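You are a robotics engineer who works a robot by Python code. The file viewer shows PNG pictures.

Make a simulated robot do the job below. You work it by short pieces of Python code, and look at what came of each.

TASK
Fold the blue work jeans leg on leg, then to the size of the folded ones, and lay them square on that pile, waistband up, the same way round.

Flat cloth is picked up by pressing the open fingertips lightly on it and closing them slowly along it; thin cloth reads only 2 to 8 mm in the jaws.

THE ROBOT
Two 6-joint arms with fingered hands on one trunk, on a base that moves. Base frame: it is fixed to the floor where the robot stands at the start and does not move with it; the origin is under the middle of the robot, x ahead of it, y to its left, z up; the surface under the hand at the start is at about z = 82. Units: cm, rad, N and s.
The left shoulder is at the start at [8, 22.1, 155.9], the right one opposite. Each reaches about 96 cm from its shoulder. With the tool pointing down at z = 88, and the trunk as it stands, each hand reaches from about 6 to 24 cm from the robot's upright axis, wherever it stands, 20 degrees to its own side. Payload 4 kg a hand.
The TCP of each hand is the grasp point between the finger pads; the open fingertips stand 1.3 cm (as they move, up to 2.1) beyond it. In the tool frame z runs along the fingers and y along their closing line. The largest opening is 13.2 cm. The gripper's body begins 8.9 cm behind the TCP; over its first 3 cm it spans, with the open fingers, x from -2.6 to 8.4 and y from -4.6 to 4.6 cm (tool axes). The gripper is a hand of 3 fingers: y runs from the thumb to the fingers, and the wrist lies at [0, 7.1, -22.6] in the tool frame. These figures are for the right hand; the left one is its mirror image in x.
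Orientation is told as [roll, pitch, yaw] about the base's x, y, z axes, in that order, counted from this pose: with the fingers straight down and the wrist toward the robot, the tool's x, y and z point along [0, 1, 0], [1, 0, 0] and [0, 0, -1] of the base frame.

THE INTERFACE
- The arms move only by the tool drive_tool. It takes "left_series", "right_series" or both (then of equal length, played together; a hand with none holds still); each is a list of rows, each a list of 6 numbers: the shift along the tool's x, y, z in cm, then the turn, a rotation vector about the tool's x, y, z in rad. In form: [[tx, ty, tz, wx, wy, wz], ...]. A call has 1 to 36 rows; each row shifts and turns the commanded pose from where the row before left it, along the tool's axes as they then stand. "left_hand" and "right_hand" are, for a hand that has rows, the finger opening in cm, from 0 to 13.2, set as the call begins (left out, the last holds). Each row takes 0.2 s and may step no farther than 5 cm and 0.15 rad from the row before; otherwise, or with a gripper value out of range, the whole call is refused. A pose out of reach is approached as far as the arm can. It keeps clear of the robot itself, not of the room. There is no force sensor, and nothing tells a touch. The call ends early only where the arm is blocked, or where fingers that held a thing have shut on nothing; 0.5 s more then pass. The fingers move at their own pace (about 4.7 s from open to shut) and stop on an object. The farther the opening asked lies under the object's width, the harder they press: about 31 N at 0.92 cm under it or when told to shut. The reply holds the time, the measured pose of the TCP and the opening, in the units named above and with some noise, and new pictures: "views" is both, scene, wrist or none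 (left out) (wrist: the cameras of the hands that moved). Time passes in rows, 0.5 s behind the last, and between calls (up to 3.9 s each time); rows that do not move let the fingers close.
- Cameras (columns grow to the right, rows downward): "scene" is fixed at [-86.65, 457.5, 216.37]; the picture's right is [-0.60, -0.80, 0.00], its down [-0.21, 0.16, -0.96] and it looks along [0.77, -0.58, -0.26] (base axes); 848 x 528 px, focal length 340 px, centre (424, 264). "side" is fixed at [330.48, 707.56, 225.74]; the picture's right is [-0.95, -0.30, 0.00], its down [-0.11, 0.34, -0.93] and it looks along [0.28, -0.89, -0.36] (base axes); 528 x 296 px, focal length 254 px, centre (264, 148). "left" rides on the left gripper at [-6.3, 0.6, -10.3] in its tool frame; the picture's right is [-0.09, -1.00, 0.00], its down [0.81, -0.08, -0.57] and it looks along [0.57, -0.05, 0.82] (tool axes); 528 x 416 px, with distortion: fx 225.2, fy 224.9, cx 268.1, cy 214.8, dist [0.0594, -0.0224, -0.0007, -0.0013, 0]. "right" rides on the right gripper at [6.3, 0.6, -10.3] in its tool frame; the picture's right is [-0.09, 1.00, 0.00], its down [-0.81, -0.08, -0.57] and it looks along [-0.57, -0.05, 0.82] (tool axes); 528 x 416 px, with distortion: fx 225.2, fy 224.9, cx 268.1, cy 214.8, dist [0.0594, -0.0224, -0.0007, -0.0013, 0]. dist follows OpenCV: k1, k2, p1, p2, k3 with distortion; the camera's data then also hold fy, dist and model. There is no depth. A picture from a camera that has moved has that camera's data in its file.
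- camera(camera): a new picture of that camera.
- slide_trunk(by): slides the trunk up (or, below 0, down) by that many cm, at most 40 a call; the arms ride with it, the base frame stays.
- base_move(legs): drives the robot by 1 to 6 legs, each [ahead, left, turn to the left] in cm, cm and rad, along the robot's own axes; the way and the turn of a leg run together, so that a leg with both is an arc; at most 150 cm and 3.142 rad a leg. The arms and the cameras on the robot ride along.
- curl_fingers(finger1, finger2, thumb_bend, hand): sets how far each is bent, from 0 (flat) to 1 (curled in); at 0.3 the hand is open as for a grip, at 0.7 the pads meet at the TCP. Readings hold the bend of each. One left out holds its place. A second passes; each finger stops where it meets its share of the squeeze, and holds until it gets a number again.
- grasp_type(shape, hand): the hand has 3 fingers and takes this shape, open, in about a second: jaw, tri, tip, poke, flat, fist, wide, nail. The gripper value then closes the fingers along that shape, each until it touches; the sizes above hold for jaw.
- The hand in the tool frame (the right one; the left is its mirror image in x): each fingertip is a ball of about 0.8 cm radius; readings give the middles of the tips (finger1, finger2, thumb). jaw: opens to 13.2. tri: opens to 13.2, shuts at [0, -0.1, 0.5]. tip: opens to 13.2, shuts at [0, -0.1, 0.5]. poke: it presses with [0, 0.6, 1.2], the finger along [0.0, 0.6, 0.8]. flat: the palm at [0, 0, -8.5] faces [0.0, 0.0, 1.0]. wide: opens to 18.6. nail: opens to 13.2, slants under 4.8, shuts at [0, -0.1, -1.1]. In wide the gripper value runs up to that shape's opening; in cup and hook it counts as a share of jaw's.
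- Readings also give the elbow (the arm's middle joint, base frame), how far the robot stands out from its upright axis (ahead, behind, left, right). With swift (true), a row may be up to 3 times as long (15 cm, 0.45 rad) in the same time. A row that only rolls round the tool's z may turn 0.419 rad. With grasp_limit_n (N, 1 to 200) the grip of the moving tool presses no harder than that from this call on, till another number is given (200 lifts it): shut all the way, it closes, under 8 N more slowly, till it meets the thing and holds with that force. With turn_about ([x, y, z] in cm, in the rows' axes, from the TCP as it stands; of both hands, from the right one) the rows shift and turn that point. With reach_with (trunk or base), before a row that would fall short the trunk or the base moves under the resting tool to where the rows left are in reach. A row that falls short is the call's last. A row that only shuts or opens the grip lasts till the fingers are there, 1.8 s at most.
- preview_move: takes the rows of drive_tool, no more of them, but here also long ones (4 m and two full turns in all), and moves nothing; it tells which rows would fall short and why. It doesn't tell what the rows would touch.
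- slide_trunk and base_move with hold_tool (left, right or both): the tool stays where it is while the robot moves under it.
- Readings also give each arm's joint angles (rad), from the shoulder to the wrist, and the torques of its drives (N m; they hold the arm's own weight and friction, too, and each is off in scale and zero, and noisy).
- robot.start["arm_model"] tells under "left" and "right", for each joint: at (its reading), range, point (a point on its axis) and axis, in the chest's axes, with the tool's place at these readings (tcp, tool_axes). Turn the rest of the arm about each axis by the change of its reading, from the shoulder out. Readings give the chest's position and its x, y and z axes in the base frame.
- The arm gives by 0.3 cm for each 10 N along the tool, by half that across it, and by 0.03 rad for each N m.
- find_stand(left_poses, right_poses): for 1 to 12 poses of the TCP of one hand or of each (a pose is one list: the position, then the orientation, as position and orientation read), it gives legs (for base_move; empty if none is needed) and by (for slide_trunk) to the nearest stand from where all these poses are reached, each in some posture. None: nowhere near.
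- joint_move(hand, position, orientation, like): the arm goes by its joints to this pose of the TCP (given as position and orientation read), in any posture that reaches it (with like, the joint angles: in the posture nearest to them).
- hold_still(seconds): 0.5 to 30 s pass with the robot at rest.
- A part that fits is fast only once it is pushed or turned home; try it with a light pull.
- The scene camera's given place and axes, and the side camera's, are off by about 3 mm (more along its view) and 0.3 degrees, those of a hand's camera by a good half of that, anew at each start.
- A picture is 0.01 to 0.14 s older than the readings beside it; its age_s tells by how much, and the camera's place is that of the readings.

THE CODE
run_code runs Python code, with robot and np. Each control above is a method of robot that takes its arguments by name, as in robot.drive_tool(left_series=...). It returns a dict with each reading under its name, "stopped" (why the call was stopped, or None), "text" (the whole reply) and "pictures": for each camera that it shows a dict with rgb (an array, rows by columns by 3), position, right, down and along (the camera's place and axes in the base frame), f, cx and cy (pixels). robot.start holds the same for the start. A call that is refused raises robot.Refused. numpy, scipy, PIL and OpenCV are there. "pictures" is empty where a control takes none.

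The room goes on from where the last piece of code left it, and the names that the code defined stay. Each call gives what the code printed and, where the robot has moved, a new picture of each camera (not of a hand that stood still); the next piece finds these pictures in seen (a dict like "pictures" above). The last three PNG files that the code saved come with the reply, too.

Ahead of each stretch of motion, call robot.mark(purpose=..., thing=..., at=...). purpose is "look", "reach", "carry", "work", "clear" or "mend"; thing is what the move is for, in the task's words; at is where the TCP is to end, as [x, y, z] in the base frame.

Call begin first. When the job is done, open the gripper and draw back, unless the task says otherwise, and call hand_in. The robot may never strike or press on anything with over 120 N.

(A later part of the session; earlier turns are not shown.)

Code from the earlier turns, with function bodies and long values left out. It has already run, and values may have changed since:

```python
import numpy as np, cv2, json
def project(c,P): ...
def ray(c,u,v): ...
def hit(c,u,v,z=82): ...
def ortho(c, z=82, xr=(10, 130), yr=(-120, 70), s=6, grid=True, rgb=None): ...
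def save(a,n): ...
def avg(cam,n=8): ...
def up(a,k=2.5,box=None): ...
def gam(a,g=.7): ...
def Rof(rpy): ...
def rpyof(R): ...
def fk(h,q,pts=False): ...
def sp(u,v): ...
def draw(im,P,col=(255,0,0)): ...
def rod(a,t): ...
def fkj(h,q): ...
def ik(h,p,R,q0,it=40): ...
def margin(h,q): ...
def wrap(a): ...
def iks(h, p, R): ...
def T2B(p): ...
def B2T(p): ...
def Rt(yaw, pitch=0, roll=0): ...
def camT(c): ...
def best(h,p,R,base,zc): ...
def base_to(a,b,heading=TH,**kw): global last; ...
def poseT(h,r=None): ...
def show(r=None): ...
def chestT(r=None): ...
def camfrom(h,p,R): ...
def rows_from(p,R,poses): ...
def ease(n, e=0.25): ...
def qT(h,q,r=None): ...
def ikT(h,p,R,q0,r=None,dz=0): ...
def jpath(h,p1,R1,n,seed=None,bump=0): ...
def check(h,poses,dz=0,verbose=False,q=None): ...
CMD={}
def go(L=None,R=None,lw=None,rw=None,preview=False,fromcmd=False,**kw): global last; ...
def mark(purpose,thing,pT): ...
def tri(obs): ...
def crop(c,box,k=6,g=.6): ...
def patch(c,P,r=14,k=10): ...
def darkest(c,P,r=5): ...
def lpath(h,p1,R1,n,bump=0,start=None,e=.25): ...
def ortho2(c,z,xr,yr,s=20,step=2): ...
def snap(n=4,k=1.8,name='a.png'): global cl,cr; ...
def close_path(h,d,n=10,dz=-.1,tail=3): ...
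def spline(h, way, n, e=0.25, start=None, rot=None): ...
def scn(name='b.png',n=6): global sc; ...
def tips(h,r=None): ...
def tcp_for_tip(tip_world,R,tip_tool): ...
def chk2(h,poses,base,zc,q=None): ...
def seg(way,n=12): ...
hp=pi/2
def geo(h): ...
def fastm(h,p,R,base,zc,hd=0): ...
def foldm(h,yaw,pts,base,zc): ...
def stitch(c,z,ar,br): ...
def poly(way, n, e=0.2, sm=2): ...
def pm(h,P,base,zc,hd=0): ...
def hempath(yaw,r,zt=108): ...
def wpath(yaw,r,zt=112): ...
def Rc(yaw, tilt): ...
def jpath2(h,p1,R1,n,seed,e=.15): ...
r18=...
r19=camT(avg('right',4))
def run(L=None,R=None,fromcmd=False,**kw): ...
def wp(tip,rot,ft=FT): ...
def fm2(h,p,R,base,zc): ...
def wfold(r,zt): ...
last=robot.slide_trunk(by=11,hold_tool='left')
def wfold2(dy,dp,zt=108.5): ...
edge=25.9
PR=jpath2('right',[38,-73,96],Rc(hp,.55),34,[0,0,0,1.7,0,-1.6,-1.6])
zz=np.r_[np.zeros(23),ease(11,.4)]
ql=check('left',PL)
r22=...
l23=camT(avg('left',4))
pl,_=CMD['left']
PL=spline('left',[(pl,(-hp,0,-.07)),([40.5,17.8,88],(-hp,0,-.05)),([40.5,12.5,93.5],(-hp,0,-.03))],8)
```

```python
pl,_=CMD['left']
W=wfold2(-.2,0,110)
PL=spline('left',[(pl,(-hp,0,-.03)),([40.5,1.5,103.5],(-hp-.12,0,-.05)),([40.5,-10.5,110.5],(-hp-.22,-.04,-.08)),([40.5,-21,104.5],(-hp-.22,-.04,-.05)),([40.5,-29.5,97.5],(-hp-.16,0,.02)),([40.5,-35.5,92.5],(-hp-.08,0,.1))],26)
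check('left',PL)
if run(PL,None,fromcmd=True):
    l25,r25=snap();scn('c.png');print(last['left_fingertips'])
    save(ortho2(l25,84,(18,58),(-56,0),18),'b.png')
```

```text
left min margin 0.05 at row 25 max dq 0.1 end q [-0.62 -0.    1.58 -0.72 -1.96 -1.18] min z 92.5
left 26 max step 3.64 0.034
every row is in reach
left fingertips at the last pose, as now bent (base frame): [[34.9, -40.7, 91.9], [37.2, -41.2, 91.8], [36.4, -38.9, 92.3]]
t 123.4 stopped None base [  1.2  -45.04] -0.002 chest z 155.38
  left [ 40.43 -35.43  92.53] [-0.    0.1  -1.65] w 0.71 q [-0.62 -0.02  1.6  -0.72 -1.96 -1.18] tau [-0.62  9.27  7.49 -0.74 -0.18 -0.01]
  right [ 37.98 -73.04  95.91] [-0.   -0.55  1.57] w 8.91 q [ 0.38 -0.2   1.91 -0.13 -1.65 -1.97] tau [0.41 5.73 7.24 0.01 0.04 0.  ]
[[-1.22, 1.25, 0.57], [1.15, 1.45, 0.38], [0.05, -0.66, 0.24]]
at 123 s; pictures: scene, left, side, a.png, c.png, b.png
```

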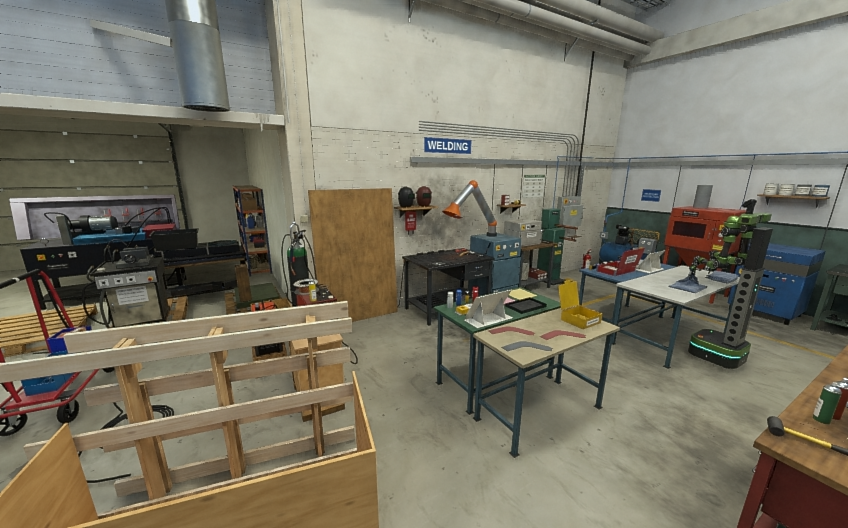

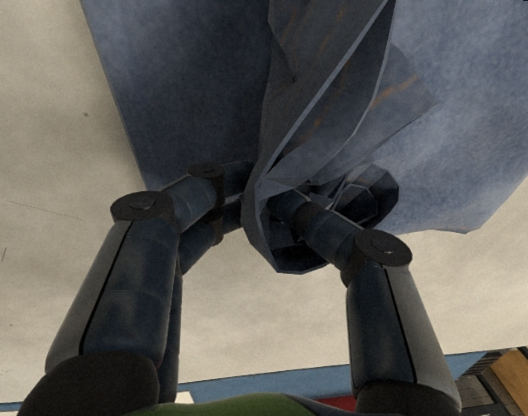

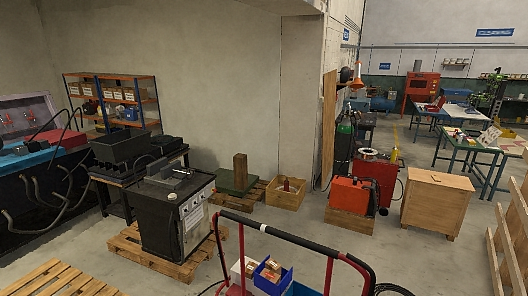

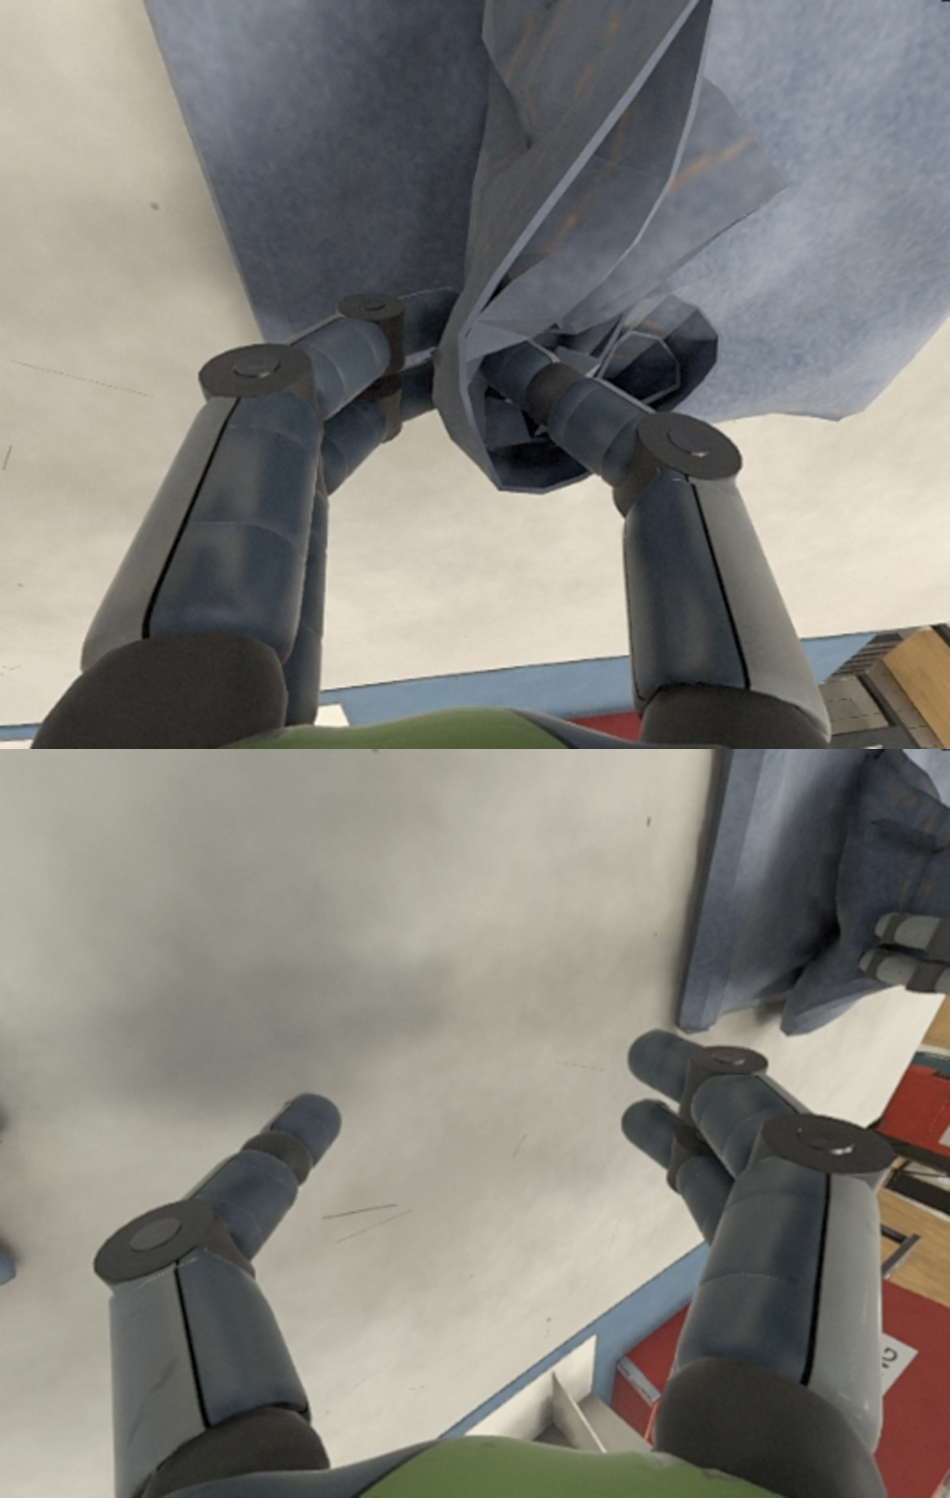

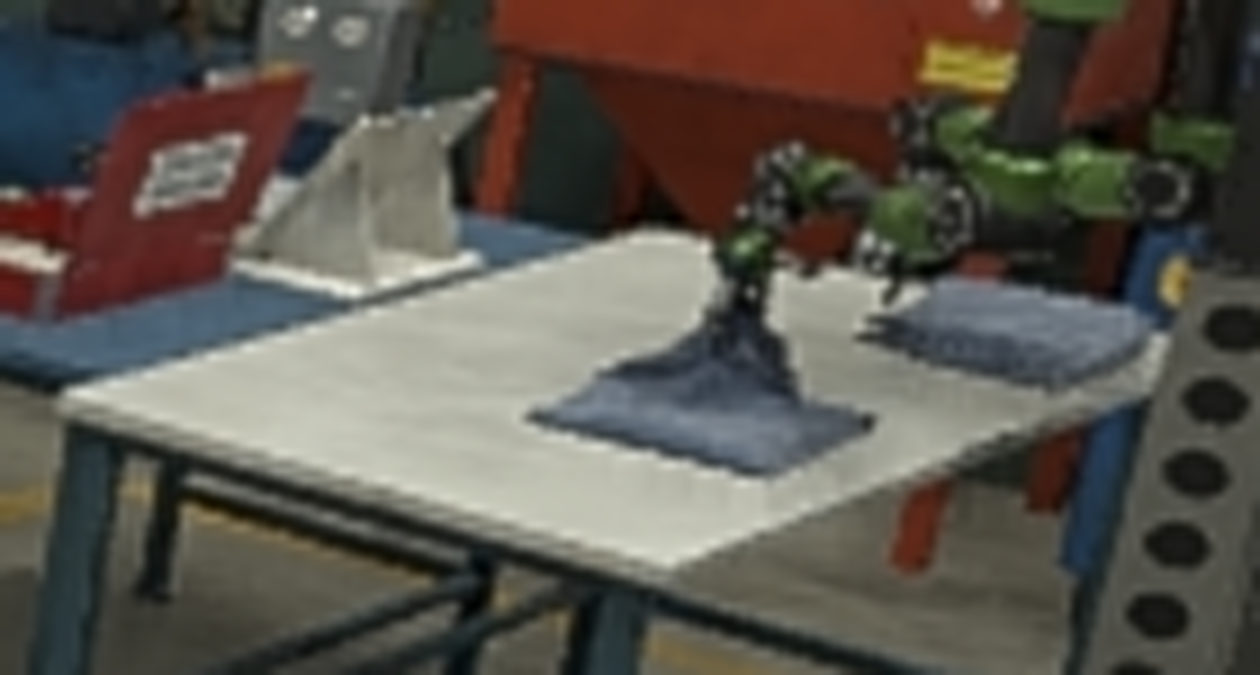

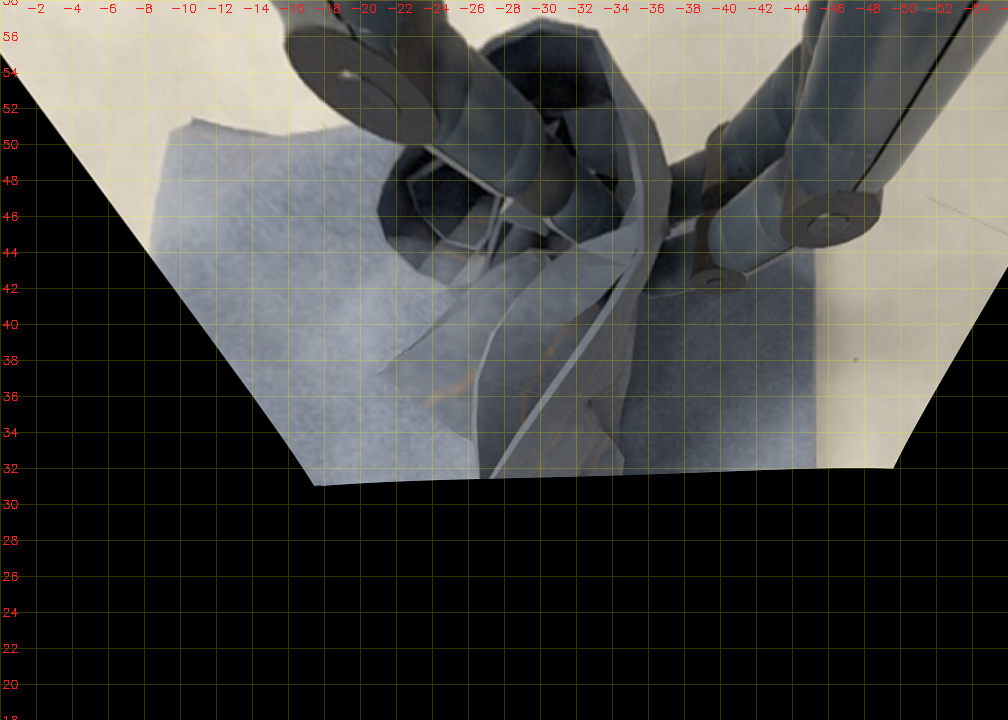

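```python
pl,_=CMD['left']
PL=spline('left',[(pl,(-hp-.08,0,.1)),([40.5,-38.8,89.3],(-hp-.04,0,.16)),([40.5,-41,86.7],(-hp,0,.22))],8,e=.35)
check('left',PL)
if run(PL,None,fromcmd=True):
    l26=camT(avg('left',4));save(gam(up(l26['rgb'],2)),'b.png')
    mark('clear','blue work jeans, let go of the waistband',[40.5,-41,86.7])
    go([PL[-1]]*5,None,lw=6,fromcmd=True)
    l27,r27=snap();scn('c.png');print(tips('left'))
```

```text
left min margin 0.04 at row 3 max dq 0.08 end q [-0.76  0.2   1.11 -0.67 -1.96 -0.86] min z 86.7
left 8 max step 1.55 0.024
every row is in reach
left fingertips at the last pose, as now bent (base frame): [[34.4, -46.2, 85.9], [36.7, -46.5, 85.9], [35.8, -44.4, 86.6]]
t 125.3 stopped None base [  1.2  -45.04] -0.002 chest z 155.38
  left [ 40.45 -40.91  86.75] [ 0.    0.22 -1.57] w 0.7 q [-0.76  0.18  1.15 -0.67 -1.97 -0.86] tau [-2.24 13.56  6.16 -0.34 -0.25 -0.04]
  right [ 37.98 -73.06  95.9 ] [-0.   -0.55  1.57] w 8.91 q [ 0.38 -0.2   1.91 -0.13 -1.65 -1.97] tau [ 0.88  5.15  7.44  0.01  0.06 -0.02]
t 127.2 stopped None base [  1.2  -45.04] -0.002 chest z 155.38
  left [ 40.45 -40.94  86.71] [ 0.    0.22 -1.57] w 6.04 q [-0.76  0.18  1.15 -0.67 -1.97 -0.86] tau [-0.49 12.58  5.74 -0.67 -0.52  0.02]
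  right [ 37.98 -73.08  95.9 ] [-0.   -0.55  1.57] w 8.91 q [ 0.38 -0.2   1.91 -0.13 -1.65 -1.97] tau [0.61 5.62 7.37 0.01 0.03 0.02]
[[ 39.24 -44.5   85.42]
 [ 41.59 -44.55  85.45]
 [ 40.49 -36.98  87.16]]
at 127 s; pictures: scene, left, side, b.png, a.png, c.png
```

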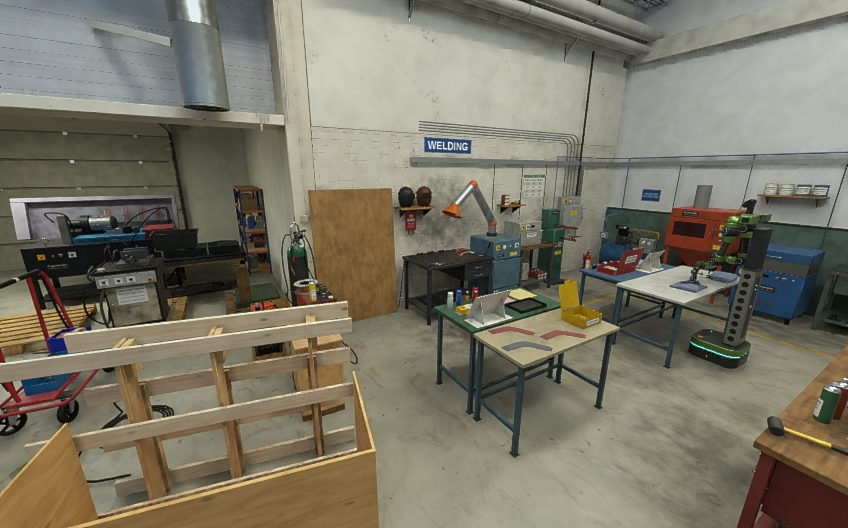

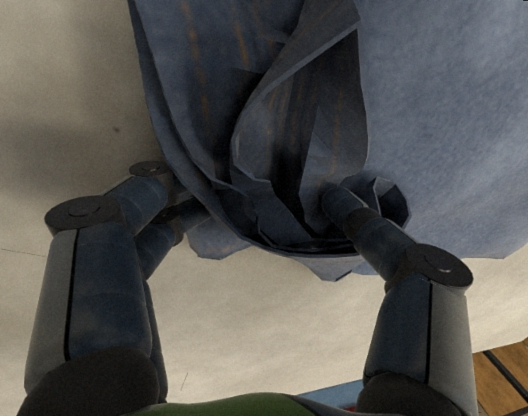

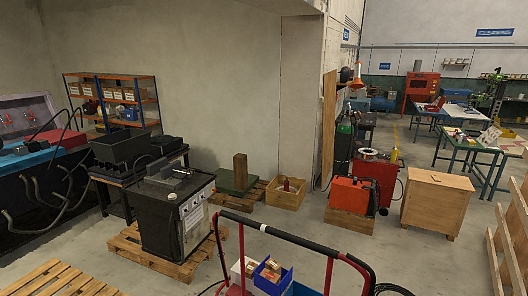

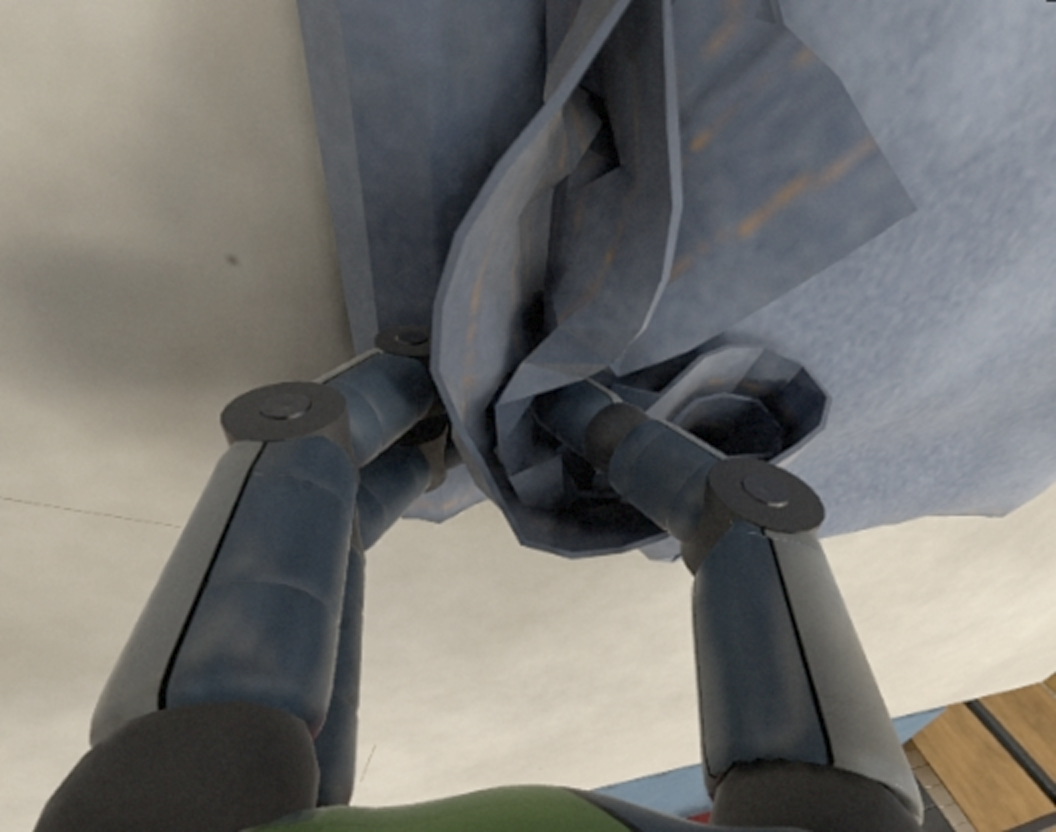

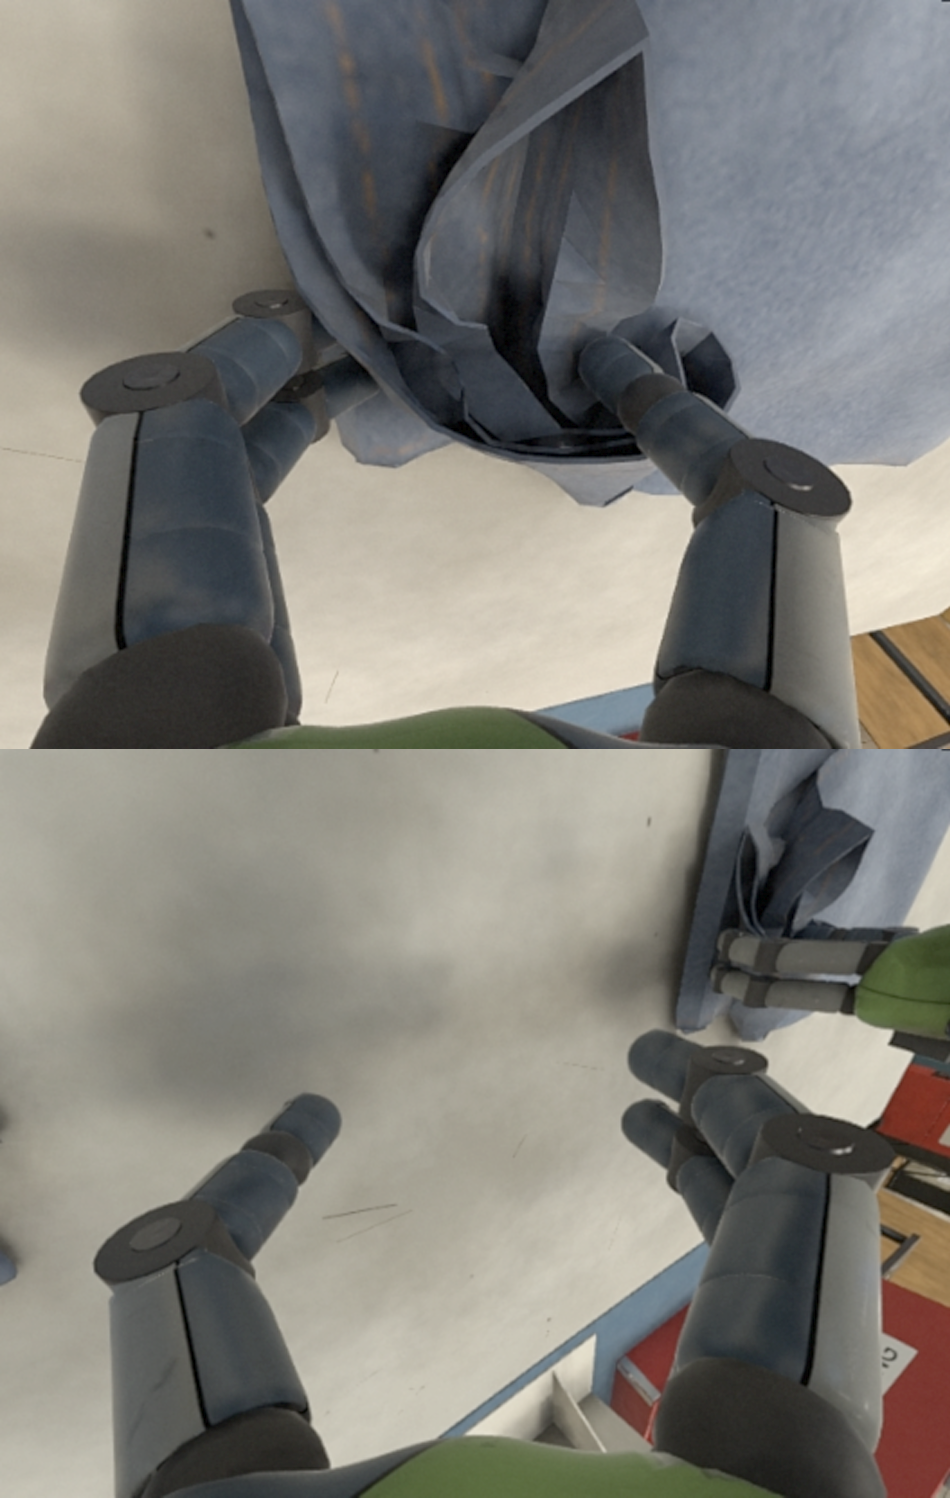

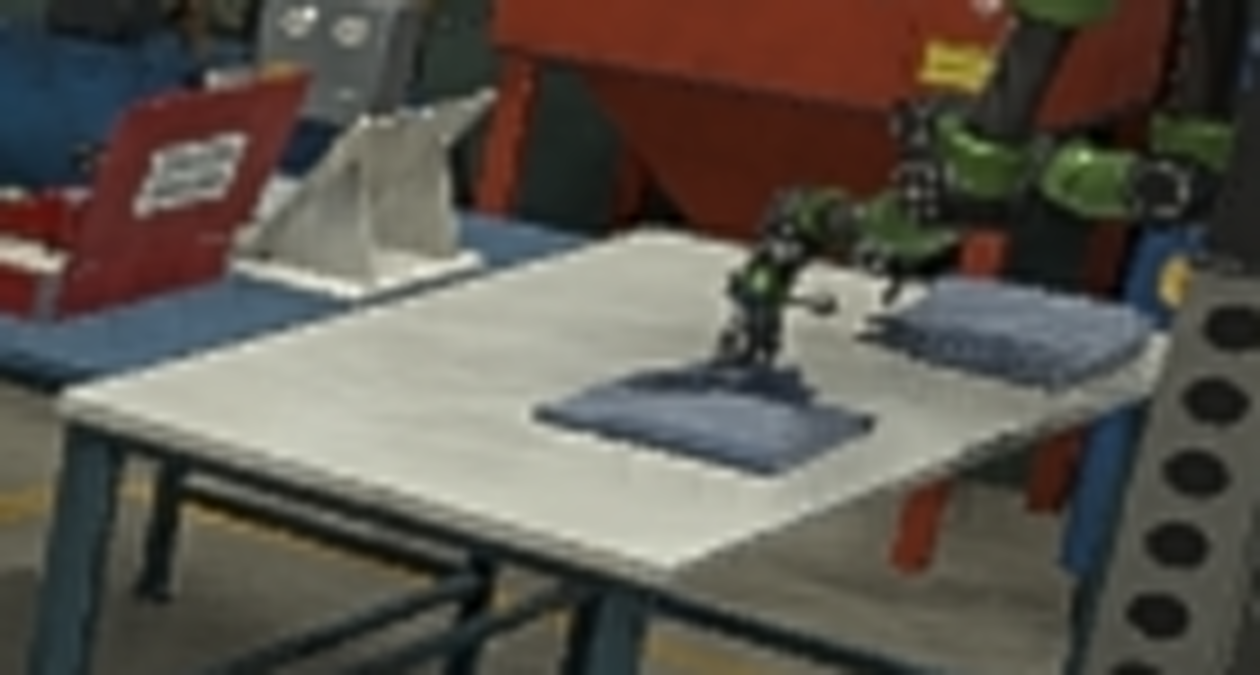

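```python
save(np.hstack([ortho2(l27,z,(28,58),(-52,-20),20) for z in (84.5,87)]),'a.png')
save(crop(l27,(150,120,470,320),4,.5),'b.png')
save(crop(r27,(360,0,528,180),6,.5),'c.png')
```

```text
at 127 s; pictures: a.png, b.png, c.png
```

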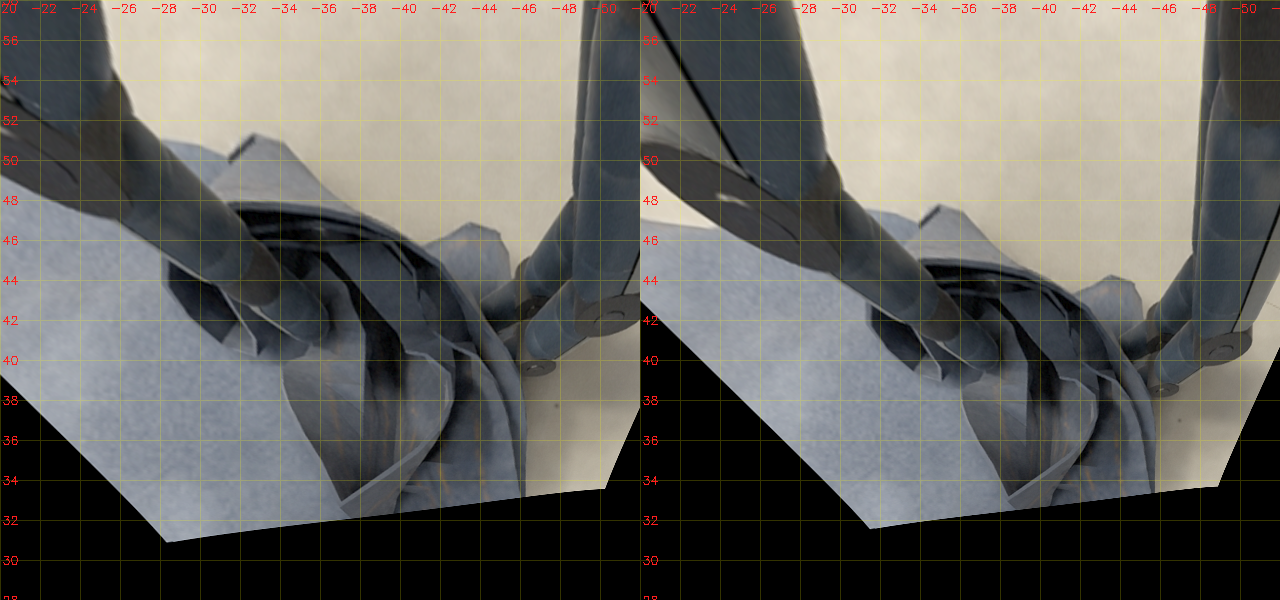

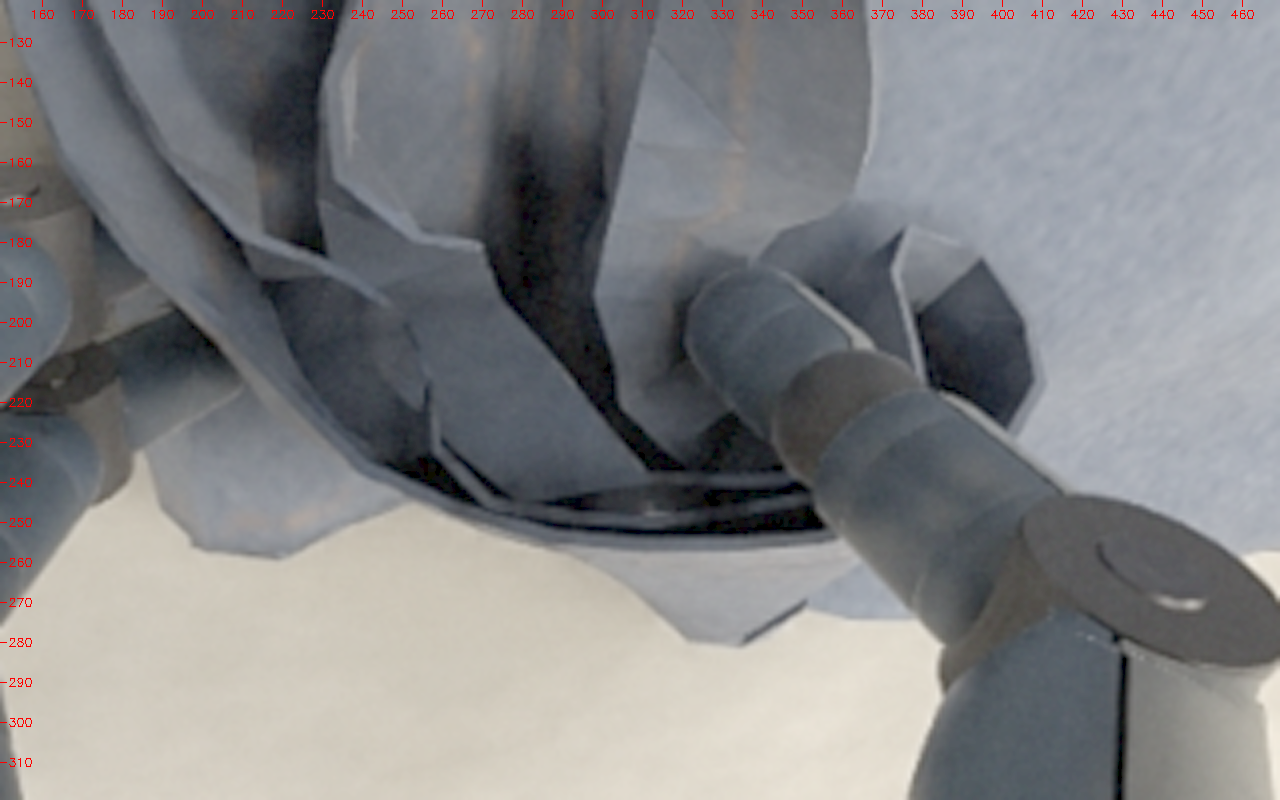

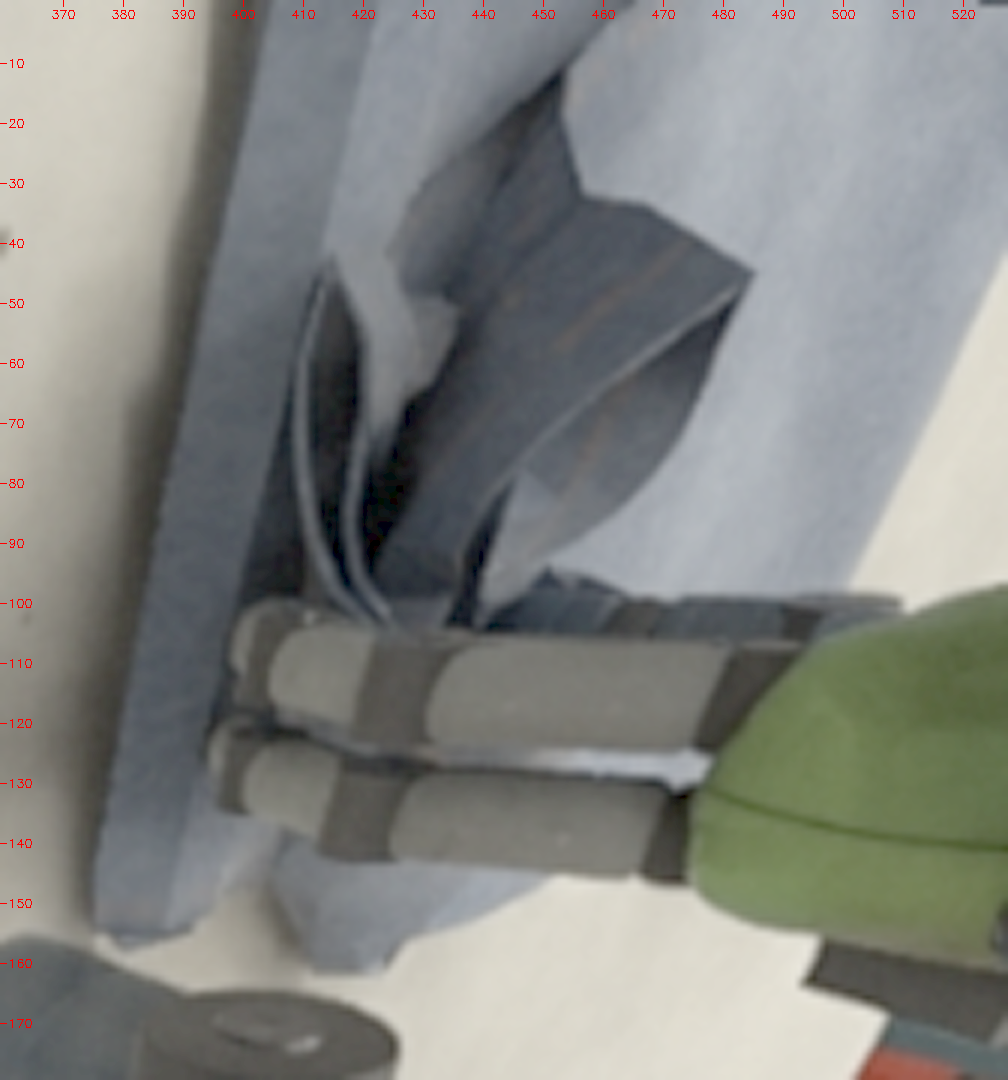

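```python
pl,_=CMD['left']
TT=[0,-7.48,.35]
PL=poly([(pl,(-hp,0,.22)),([40.4,-41.8,88.3],(-hp,0,.1)),([40,-40,90.8],(-hp,0,-.15)),wp([39.3,-29.5,88.5],(-hp,0,-.36),TT),wp([39.3,-28,85.3],(-hp,0,-.42),TT),wp([41.5,-32,85.15],(-hp,0,-.42),TT),wp([44,-36,85.1],(-hp,0,-.42),TT),wp([46.5,-40,85],(-hp,0,-.42),TT),wp([48,-42.5,85.2],(-hp,0,-.42),TT),wp([47,-42.5,91],(-hp,0,-.42),TT)],32,e=.1)
check('left',PL)
mark('mend','blue work jeans, stroke the waistband flat',PL[-1][0])
if run(PL,None,fromcmd=True,lw=13.2):
    l28,r28=snap();scn('c.png');print(tips('left'))
    save(ortho2(l28,84,(18,58),(-56,0),18),'b.png')
```

```text
left min margin 0.05 at row 1 max dq 0.1 end q [-0.55  0.17  1.47 -0.24 -1.79 -1.05] min z 86.8
left 32 max step 2.0 0.084
every row is in reach
left fingertips at the last pose, as now bent (base frame): [[39.6, -57.5, 95.5], [42.0, -57.8, 95.5], [41.6, -50.7, 92.4]]
t 134.3 stopped None base [  1.2  -45.04] -0.002 chest z 155.38
  left [ 46.96 -49.14  94.36] [-0.   -0.42 -1.57] w 12.99 q [-0.56  0.16  1.49 -0.24 -1.8  -1.05] tau [-0.04 12.99  7.01 -0.13 -0.26  0.01]
  right [ 37.98 -73.07  95.9 ] [-0.   -0.55  1.57] w 8.91 q [ 0.39 -0.2   1.91 -0.13 -1.65 -1.97] tau [ 0.57  5.55  7.34 -0.01  0.06  0.02]
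[[ 45.81 -56.11  96.94]
 [ 48.24 -56.12  96.88]
 [ 46.96 -42.35  90.94]]
at 134 s; pictures: scene, left, side, a.png, c.png, b.png
```

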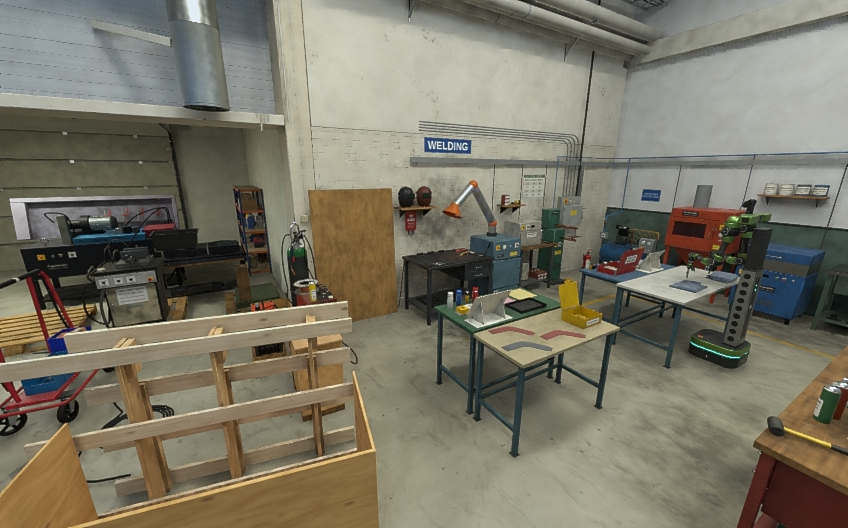

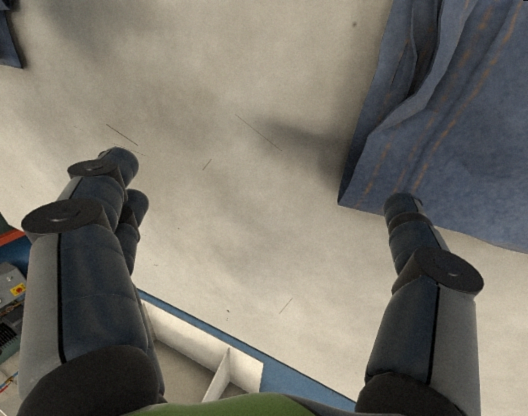

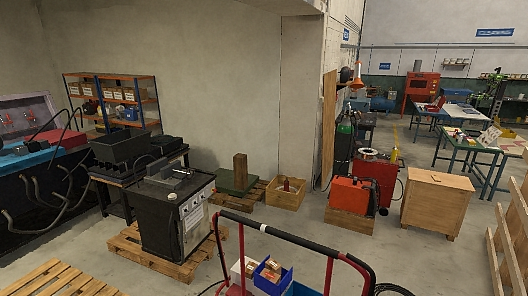

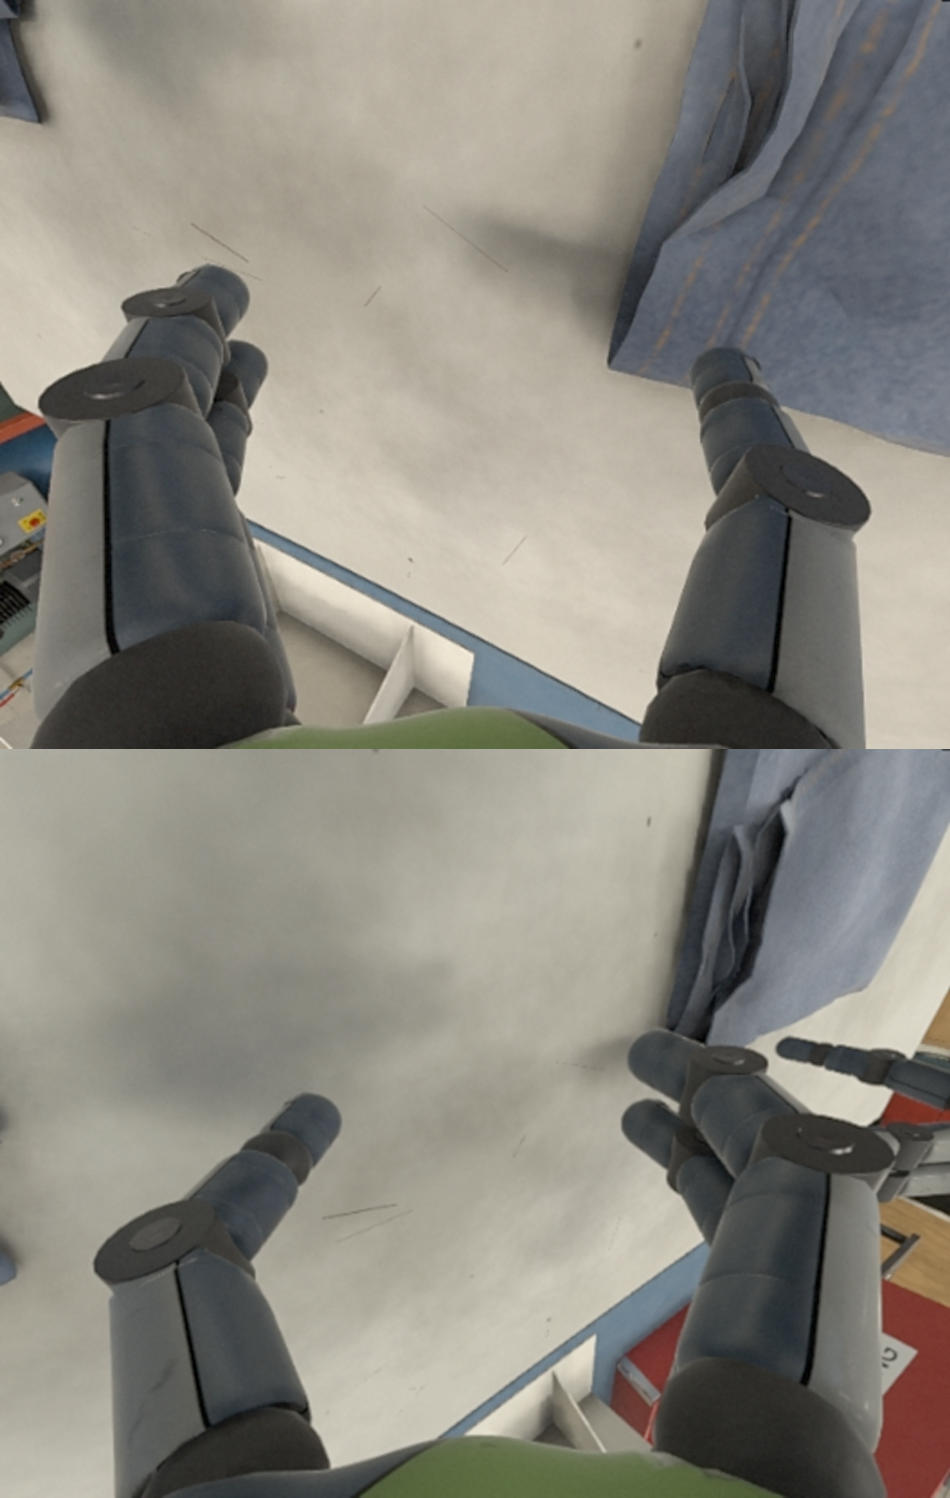

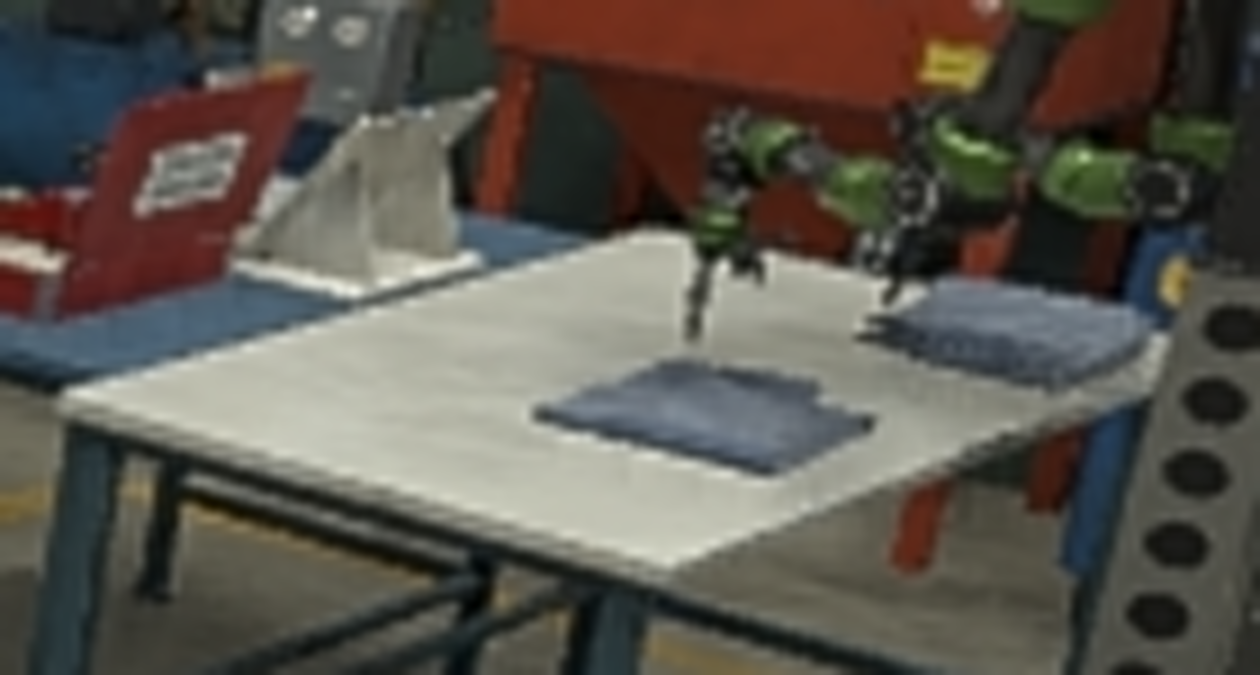

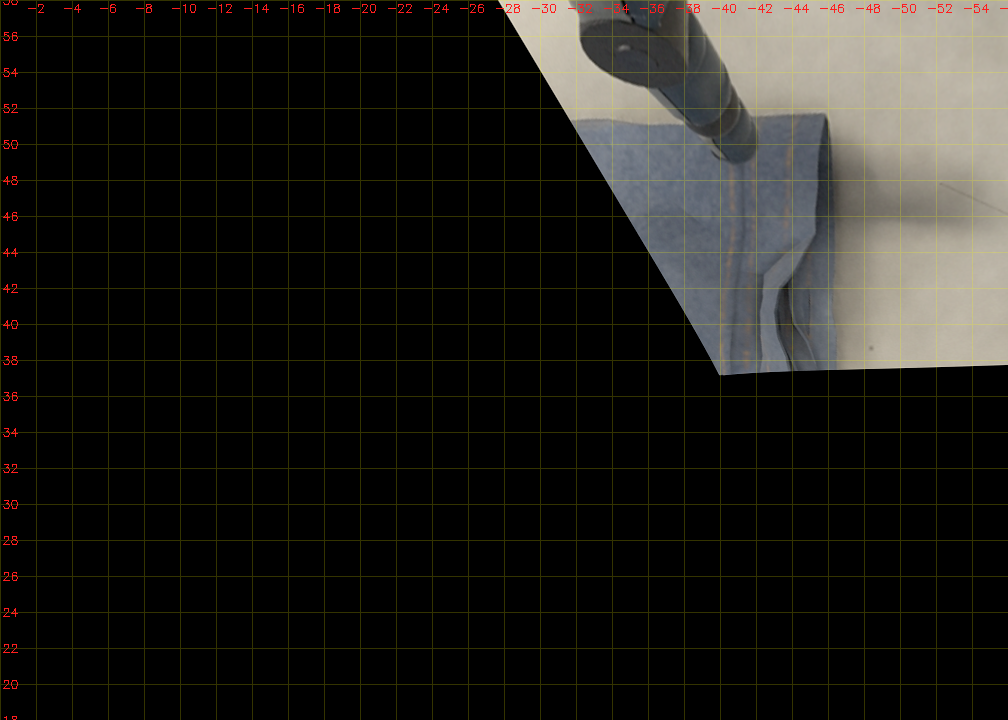

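```python
def prof(c,a,zs,br=(-52,-38)):
    # rays (in the b-z plane) of the brightness edges along the line a=const
    out=[]
    o=ortho(c,83.5,(a-1.5,a+1.5),br,20,grid=False).astype(float).mean(2).mean(0)
    g=np.gradient(cv2.GaussianBlur(o[None],(0,0),1.5)[0])
    for i in range(3,len(g)-3):
        if abs(g[i])>0.45 and abs(g[i])==np.abs(g[i-3:i+4]).max(): out.append((br[1]-i/20,g[i]))
    return out
import matplotlib;matplotlib.use('Agg');import matplotlib.pyplot as plt
fig,ax=plt.subplots(figsize=(12,6))
for c,n,col in ((r22,'r22','r'),(l26,'l26','b'),(l25,'l25','c'),(r19,'r19','g'),(r18,'r18','y'),(r28,'r28','m')):
    a=34 if n!='r19' else 32
    E=prof(c,a,None,(-50,-40.5));print(n,c['position'],[(round(b,2),round(float(g),1)) for b,g in E])
    for b,g in E:
        p=c['position'];t=np.array([.85,1.15]);ax.plot(p[1]+(b-p[1])*t,p[2]+(83.5-p[2])*t,col,lw=min(3,abs(g)/1.5))
ax.axhline(82.05,color='k');ax.set_xlim(-50,-40);ax.set_ylim(81.5,86.5);ax.set_aspect(1);ax.grid();plt.savefig('a.png');plt.close()
save(np.hstack([crop(r22,(360,0,480,170),5,.5),crop(r28,(360,0,480,170),5,.5)]),'b.png')
```

```text
Traceback (most recent call last):
  File "code56", line 10, in <module>
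    import matplotlib;matplotlib.use('Agg');import matplotlib.pyplot as plt
    ^^^^^^^^^^^^^^^^^
ModuleNotFoundError: No module named 'matplotlib'
at 134 s; pictures: none, as the robot has not moved
```

```python
im=np.full((500,1000,3),255,np.uint8)
def px(b,z): return (int((b+50)*100),int((86.5-z)*100))
for b in range(-50,-39): cv2.line(im,px(b,81),px(b,87),(220,220,220));cv2.putText(im,str(b),px(b,81.6),0,.5,(0,0,0))
for z in range(82,87): cv2.line(im,px(-50,z),px(-40,z),(220,220,220));cv2.putText(im,str(z),px(-50,z),0,.5,(0,0,0))
for c,n,col in ((r22,'r22',(255,0,0)),(l26,'l26',(0,0,255)),(l25,'l25',(0,200,200)),(r19,'r19',(0,160,0)),(r18,'r18',(200,200,0)),(r28,'r28',(255,0,255))):
    a=34 if n!='r19' else 32
    E=prof(c,a,None,(-50,-40.5));print(n,c['position'],[(round(b,2),round(float(g),1)) for b,g in E])
    for b,g in E:
        p=c['position'];cv2.line(im,px(p[1]+(b-p[1])*.7,p[2]+(83.5-p[2])*.7),px(p[1]+(b-p[1])*1.15,p[2]+(83.5-p[2])*1.15),col,int(min(3,1+abs(g)/2)))
save(im,'a.png')
save(np.hstack([crop(r22,(360,0,480,170),5,.5),crop(r28,(360,0,480,170),5,.5)]),'b.png')
```

```text
r22 [ 31.62 -77.84 105.06] [(-42.3, -3.5), (-45.6, -4.6), (-46.4, -0.6), (-46.95, 2.0), (-47.7, 5.6), (-49.35, 0.7)]
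l26 [ 34.15 -43.64  96.68] [(-41.9, 1.2), (-42.4, 0.5), (-42.85, 0.7), (-44.9, 1.3), (-45.75, 3.0), (-47.55, 0.5), (-47.95, 0.7), (-48.4, 0.7), (-48.85, 0.6)]
l25 [ 34.1  -36.45 102.77] [(-40.65, 0.5), (-41.1, 0.8), (-41.8, 0.8), (-42.5, 0.6), (-43.0, 0.6), (-43.55, 1.2), (-45.05, -0.5), (-45.55, 7.8), (-46.3, 1.3), (-47.1, 0.7), (-47.75, 0.5)]
r19 [ 41.31 -19.41  98.28] [(-41.35, 0.7), (-45.9, 0.5), (-46.5, 1.8), (-47.05, 7.1), (-47.6, -1.3), (-47.9, 1.3), (-49.6, -3.6)]
r18 [ 41.31 -23.16 101.28] [(-40.95, -0.5), (-47.05, 10.2), (-49.75, -3.1)]
r28 [ 31.66 -77.93 105.03] [(-40.85, 0.9), (-41.8, 1.0), (-42.5, -1.5), (-44.4, 0.6), (-44.9, -1.9), (-45.5, 0.7), (-47.05, -2.4), (-48.2, 5.8)]
at 134 s; pictures: a.png, b.png
```

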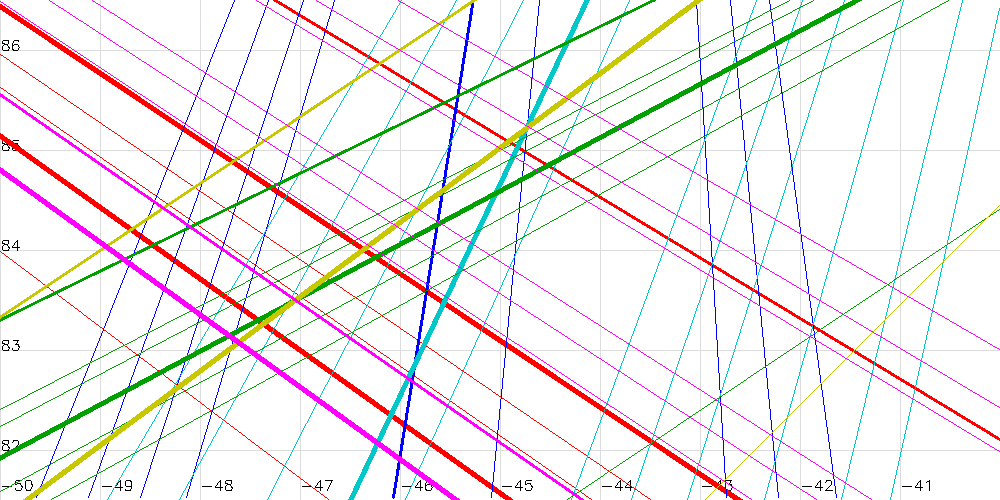

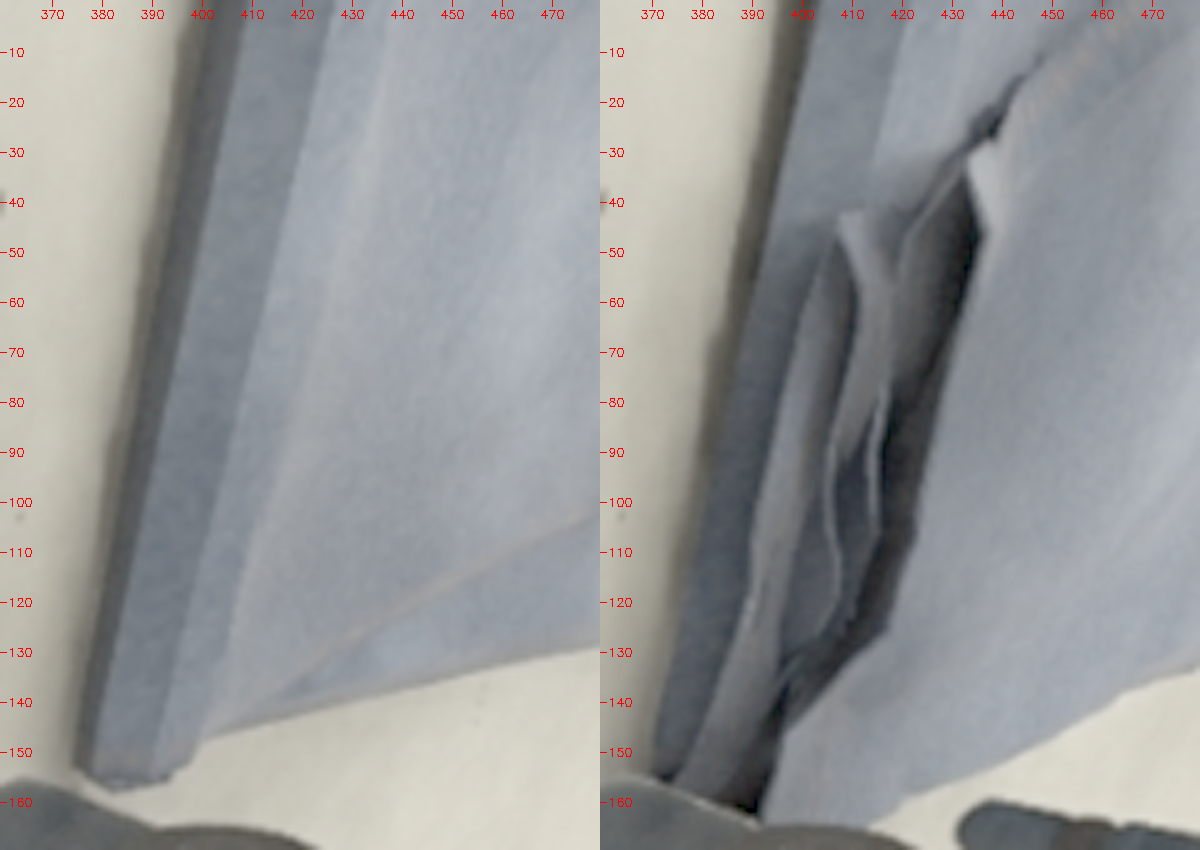

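```python
ct=camfrom('right',np.zeros(3),np.eye(3))
def onx(u,v,x):
    d=ray(ct,u,v);p=ct['position'];return p+d*(x-p[0])/d[0]
for n,w,mid,dis,tip in (('13.2',13.2,(100,265),(127,222),(136,210)),('8.9',8.9,(85,271),(153,222),(173,207)),('6',6,(101,264),(176,221),(198,205)),('0',0,(162,247),(233,213),None)):
    m=onx(*mid,1.05);d=onx(*dis,.3);t=np.array([0,-(w/2+.9),.4])
    s=''
    for tl in (.35,.5,.65,.8):
        hgt=lambda p:(p[1]*np.sin(tl)-p[2]*np.cos(tl))
        s+=' | %.2f: mid %.2f dis %.2f'%(tl,hgt(m)-1.3-(hgt(t)-.8),hgt(d)-.9-(hgt(t)-.8))
    print(n,m,d,s)
```

```text
13.2 [ 1.05 -5.5  -5.04] [ 0.3  -6.79 -1.51]  | 0.35: mid 5.29 dis 1.94 | 0.50: mid 5.23 dis 1.92 | 0.65: mid 5.04 dis 1.85 | 0.80: mid 4.72 dis 1.74
8.9 [ 1.05 -5.85 -5.26] [ 0.3  -5.47 -1.68]  | 0.35: mid 4.64 dis 1.81 | 0.50: mid 4.23 dis 1.67 | 0.65: mid 3.70 dis 1.48 | 0.80: mid 3.08 dis 1.26
6 [ 1.05 -5.5  -4.99] [ 0.3  -4.35 -1.74]  | 0.35: mid 4.02 dis 1.75 | 0.50: mid 3.47 dis 1.56 | 0.65: mid 2.83 dis 1.33 | 0.80: mid 2.11 dis 1.07
0 [ 1.05 -3.7  -4.37] [ 0.3  -1.68 -1.43]  | 0.35: mid 3.02 dis 1.35 | 0.50: mid 2.34 dis 1.13 | 0.65: mid 1.60 dis 0.88 | 0.80: mid 0.81 dis 0.62
at 134 s; pictures: none, as the robot has not moved
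```

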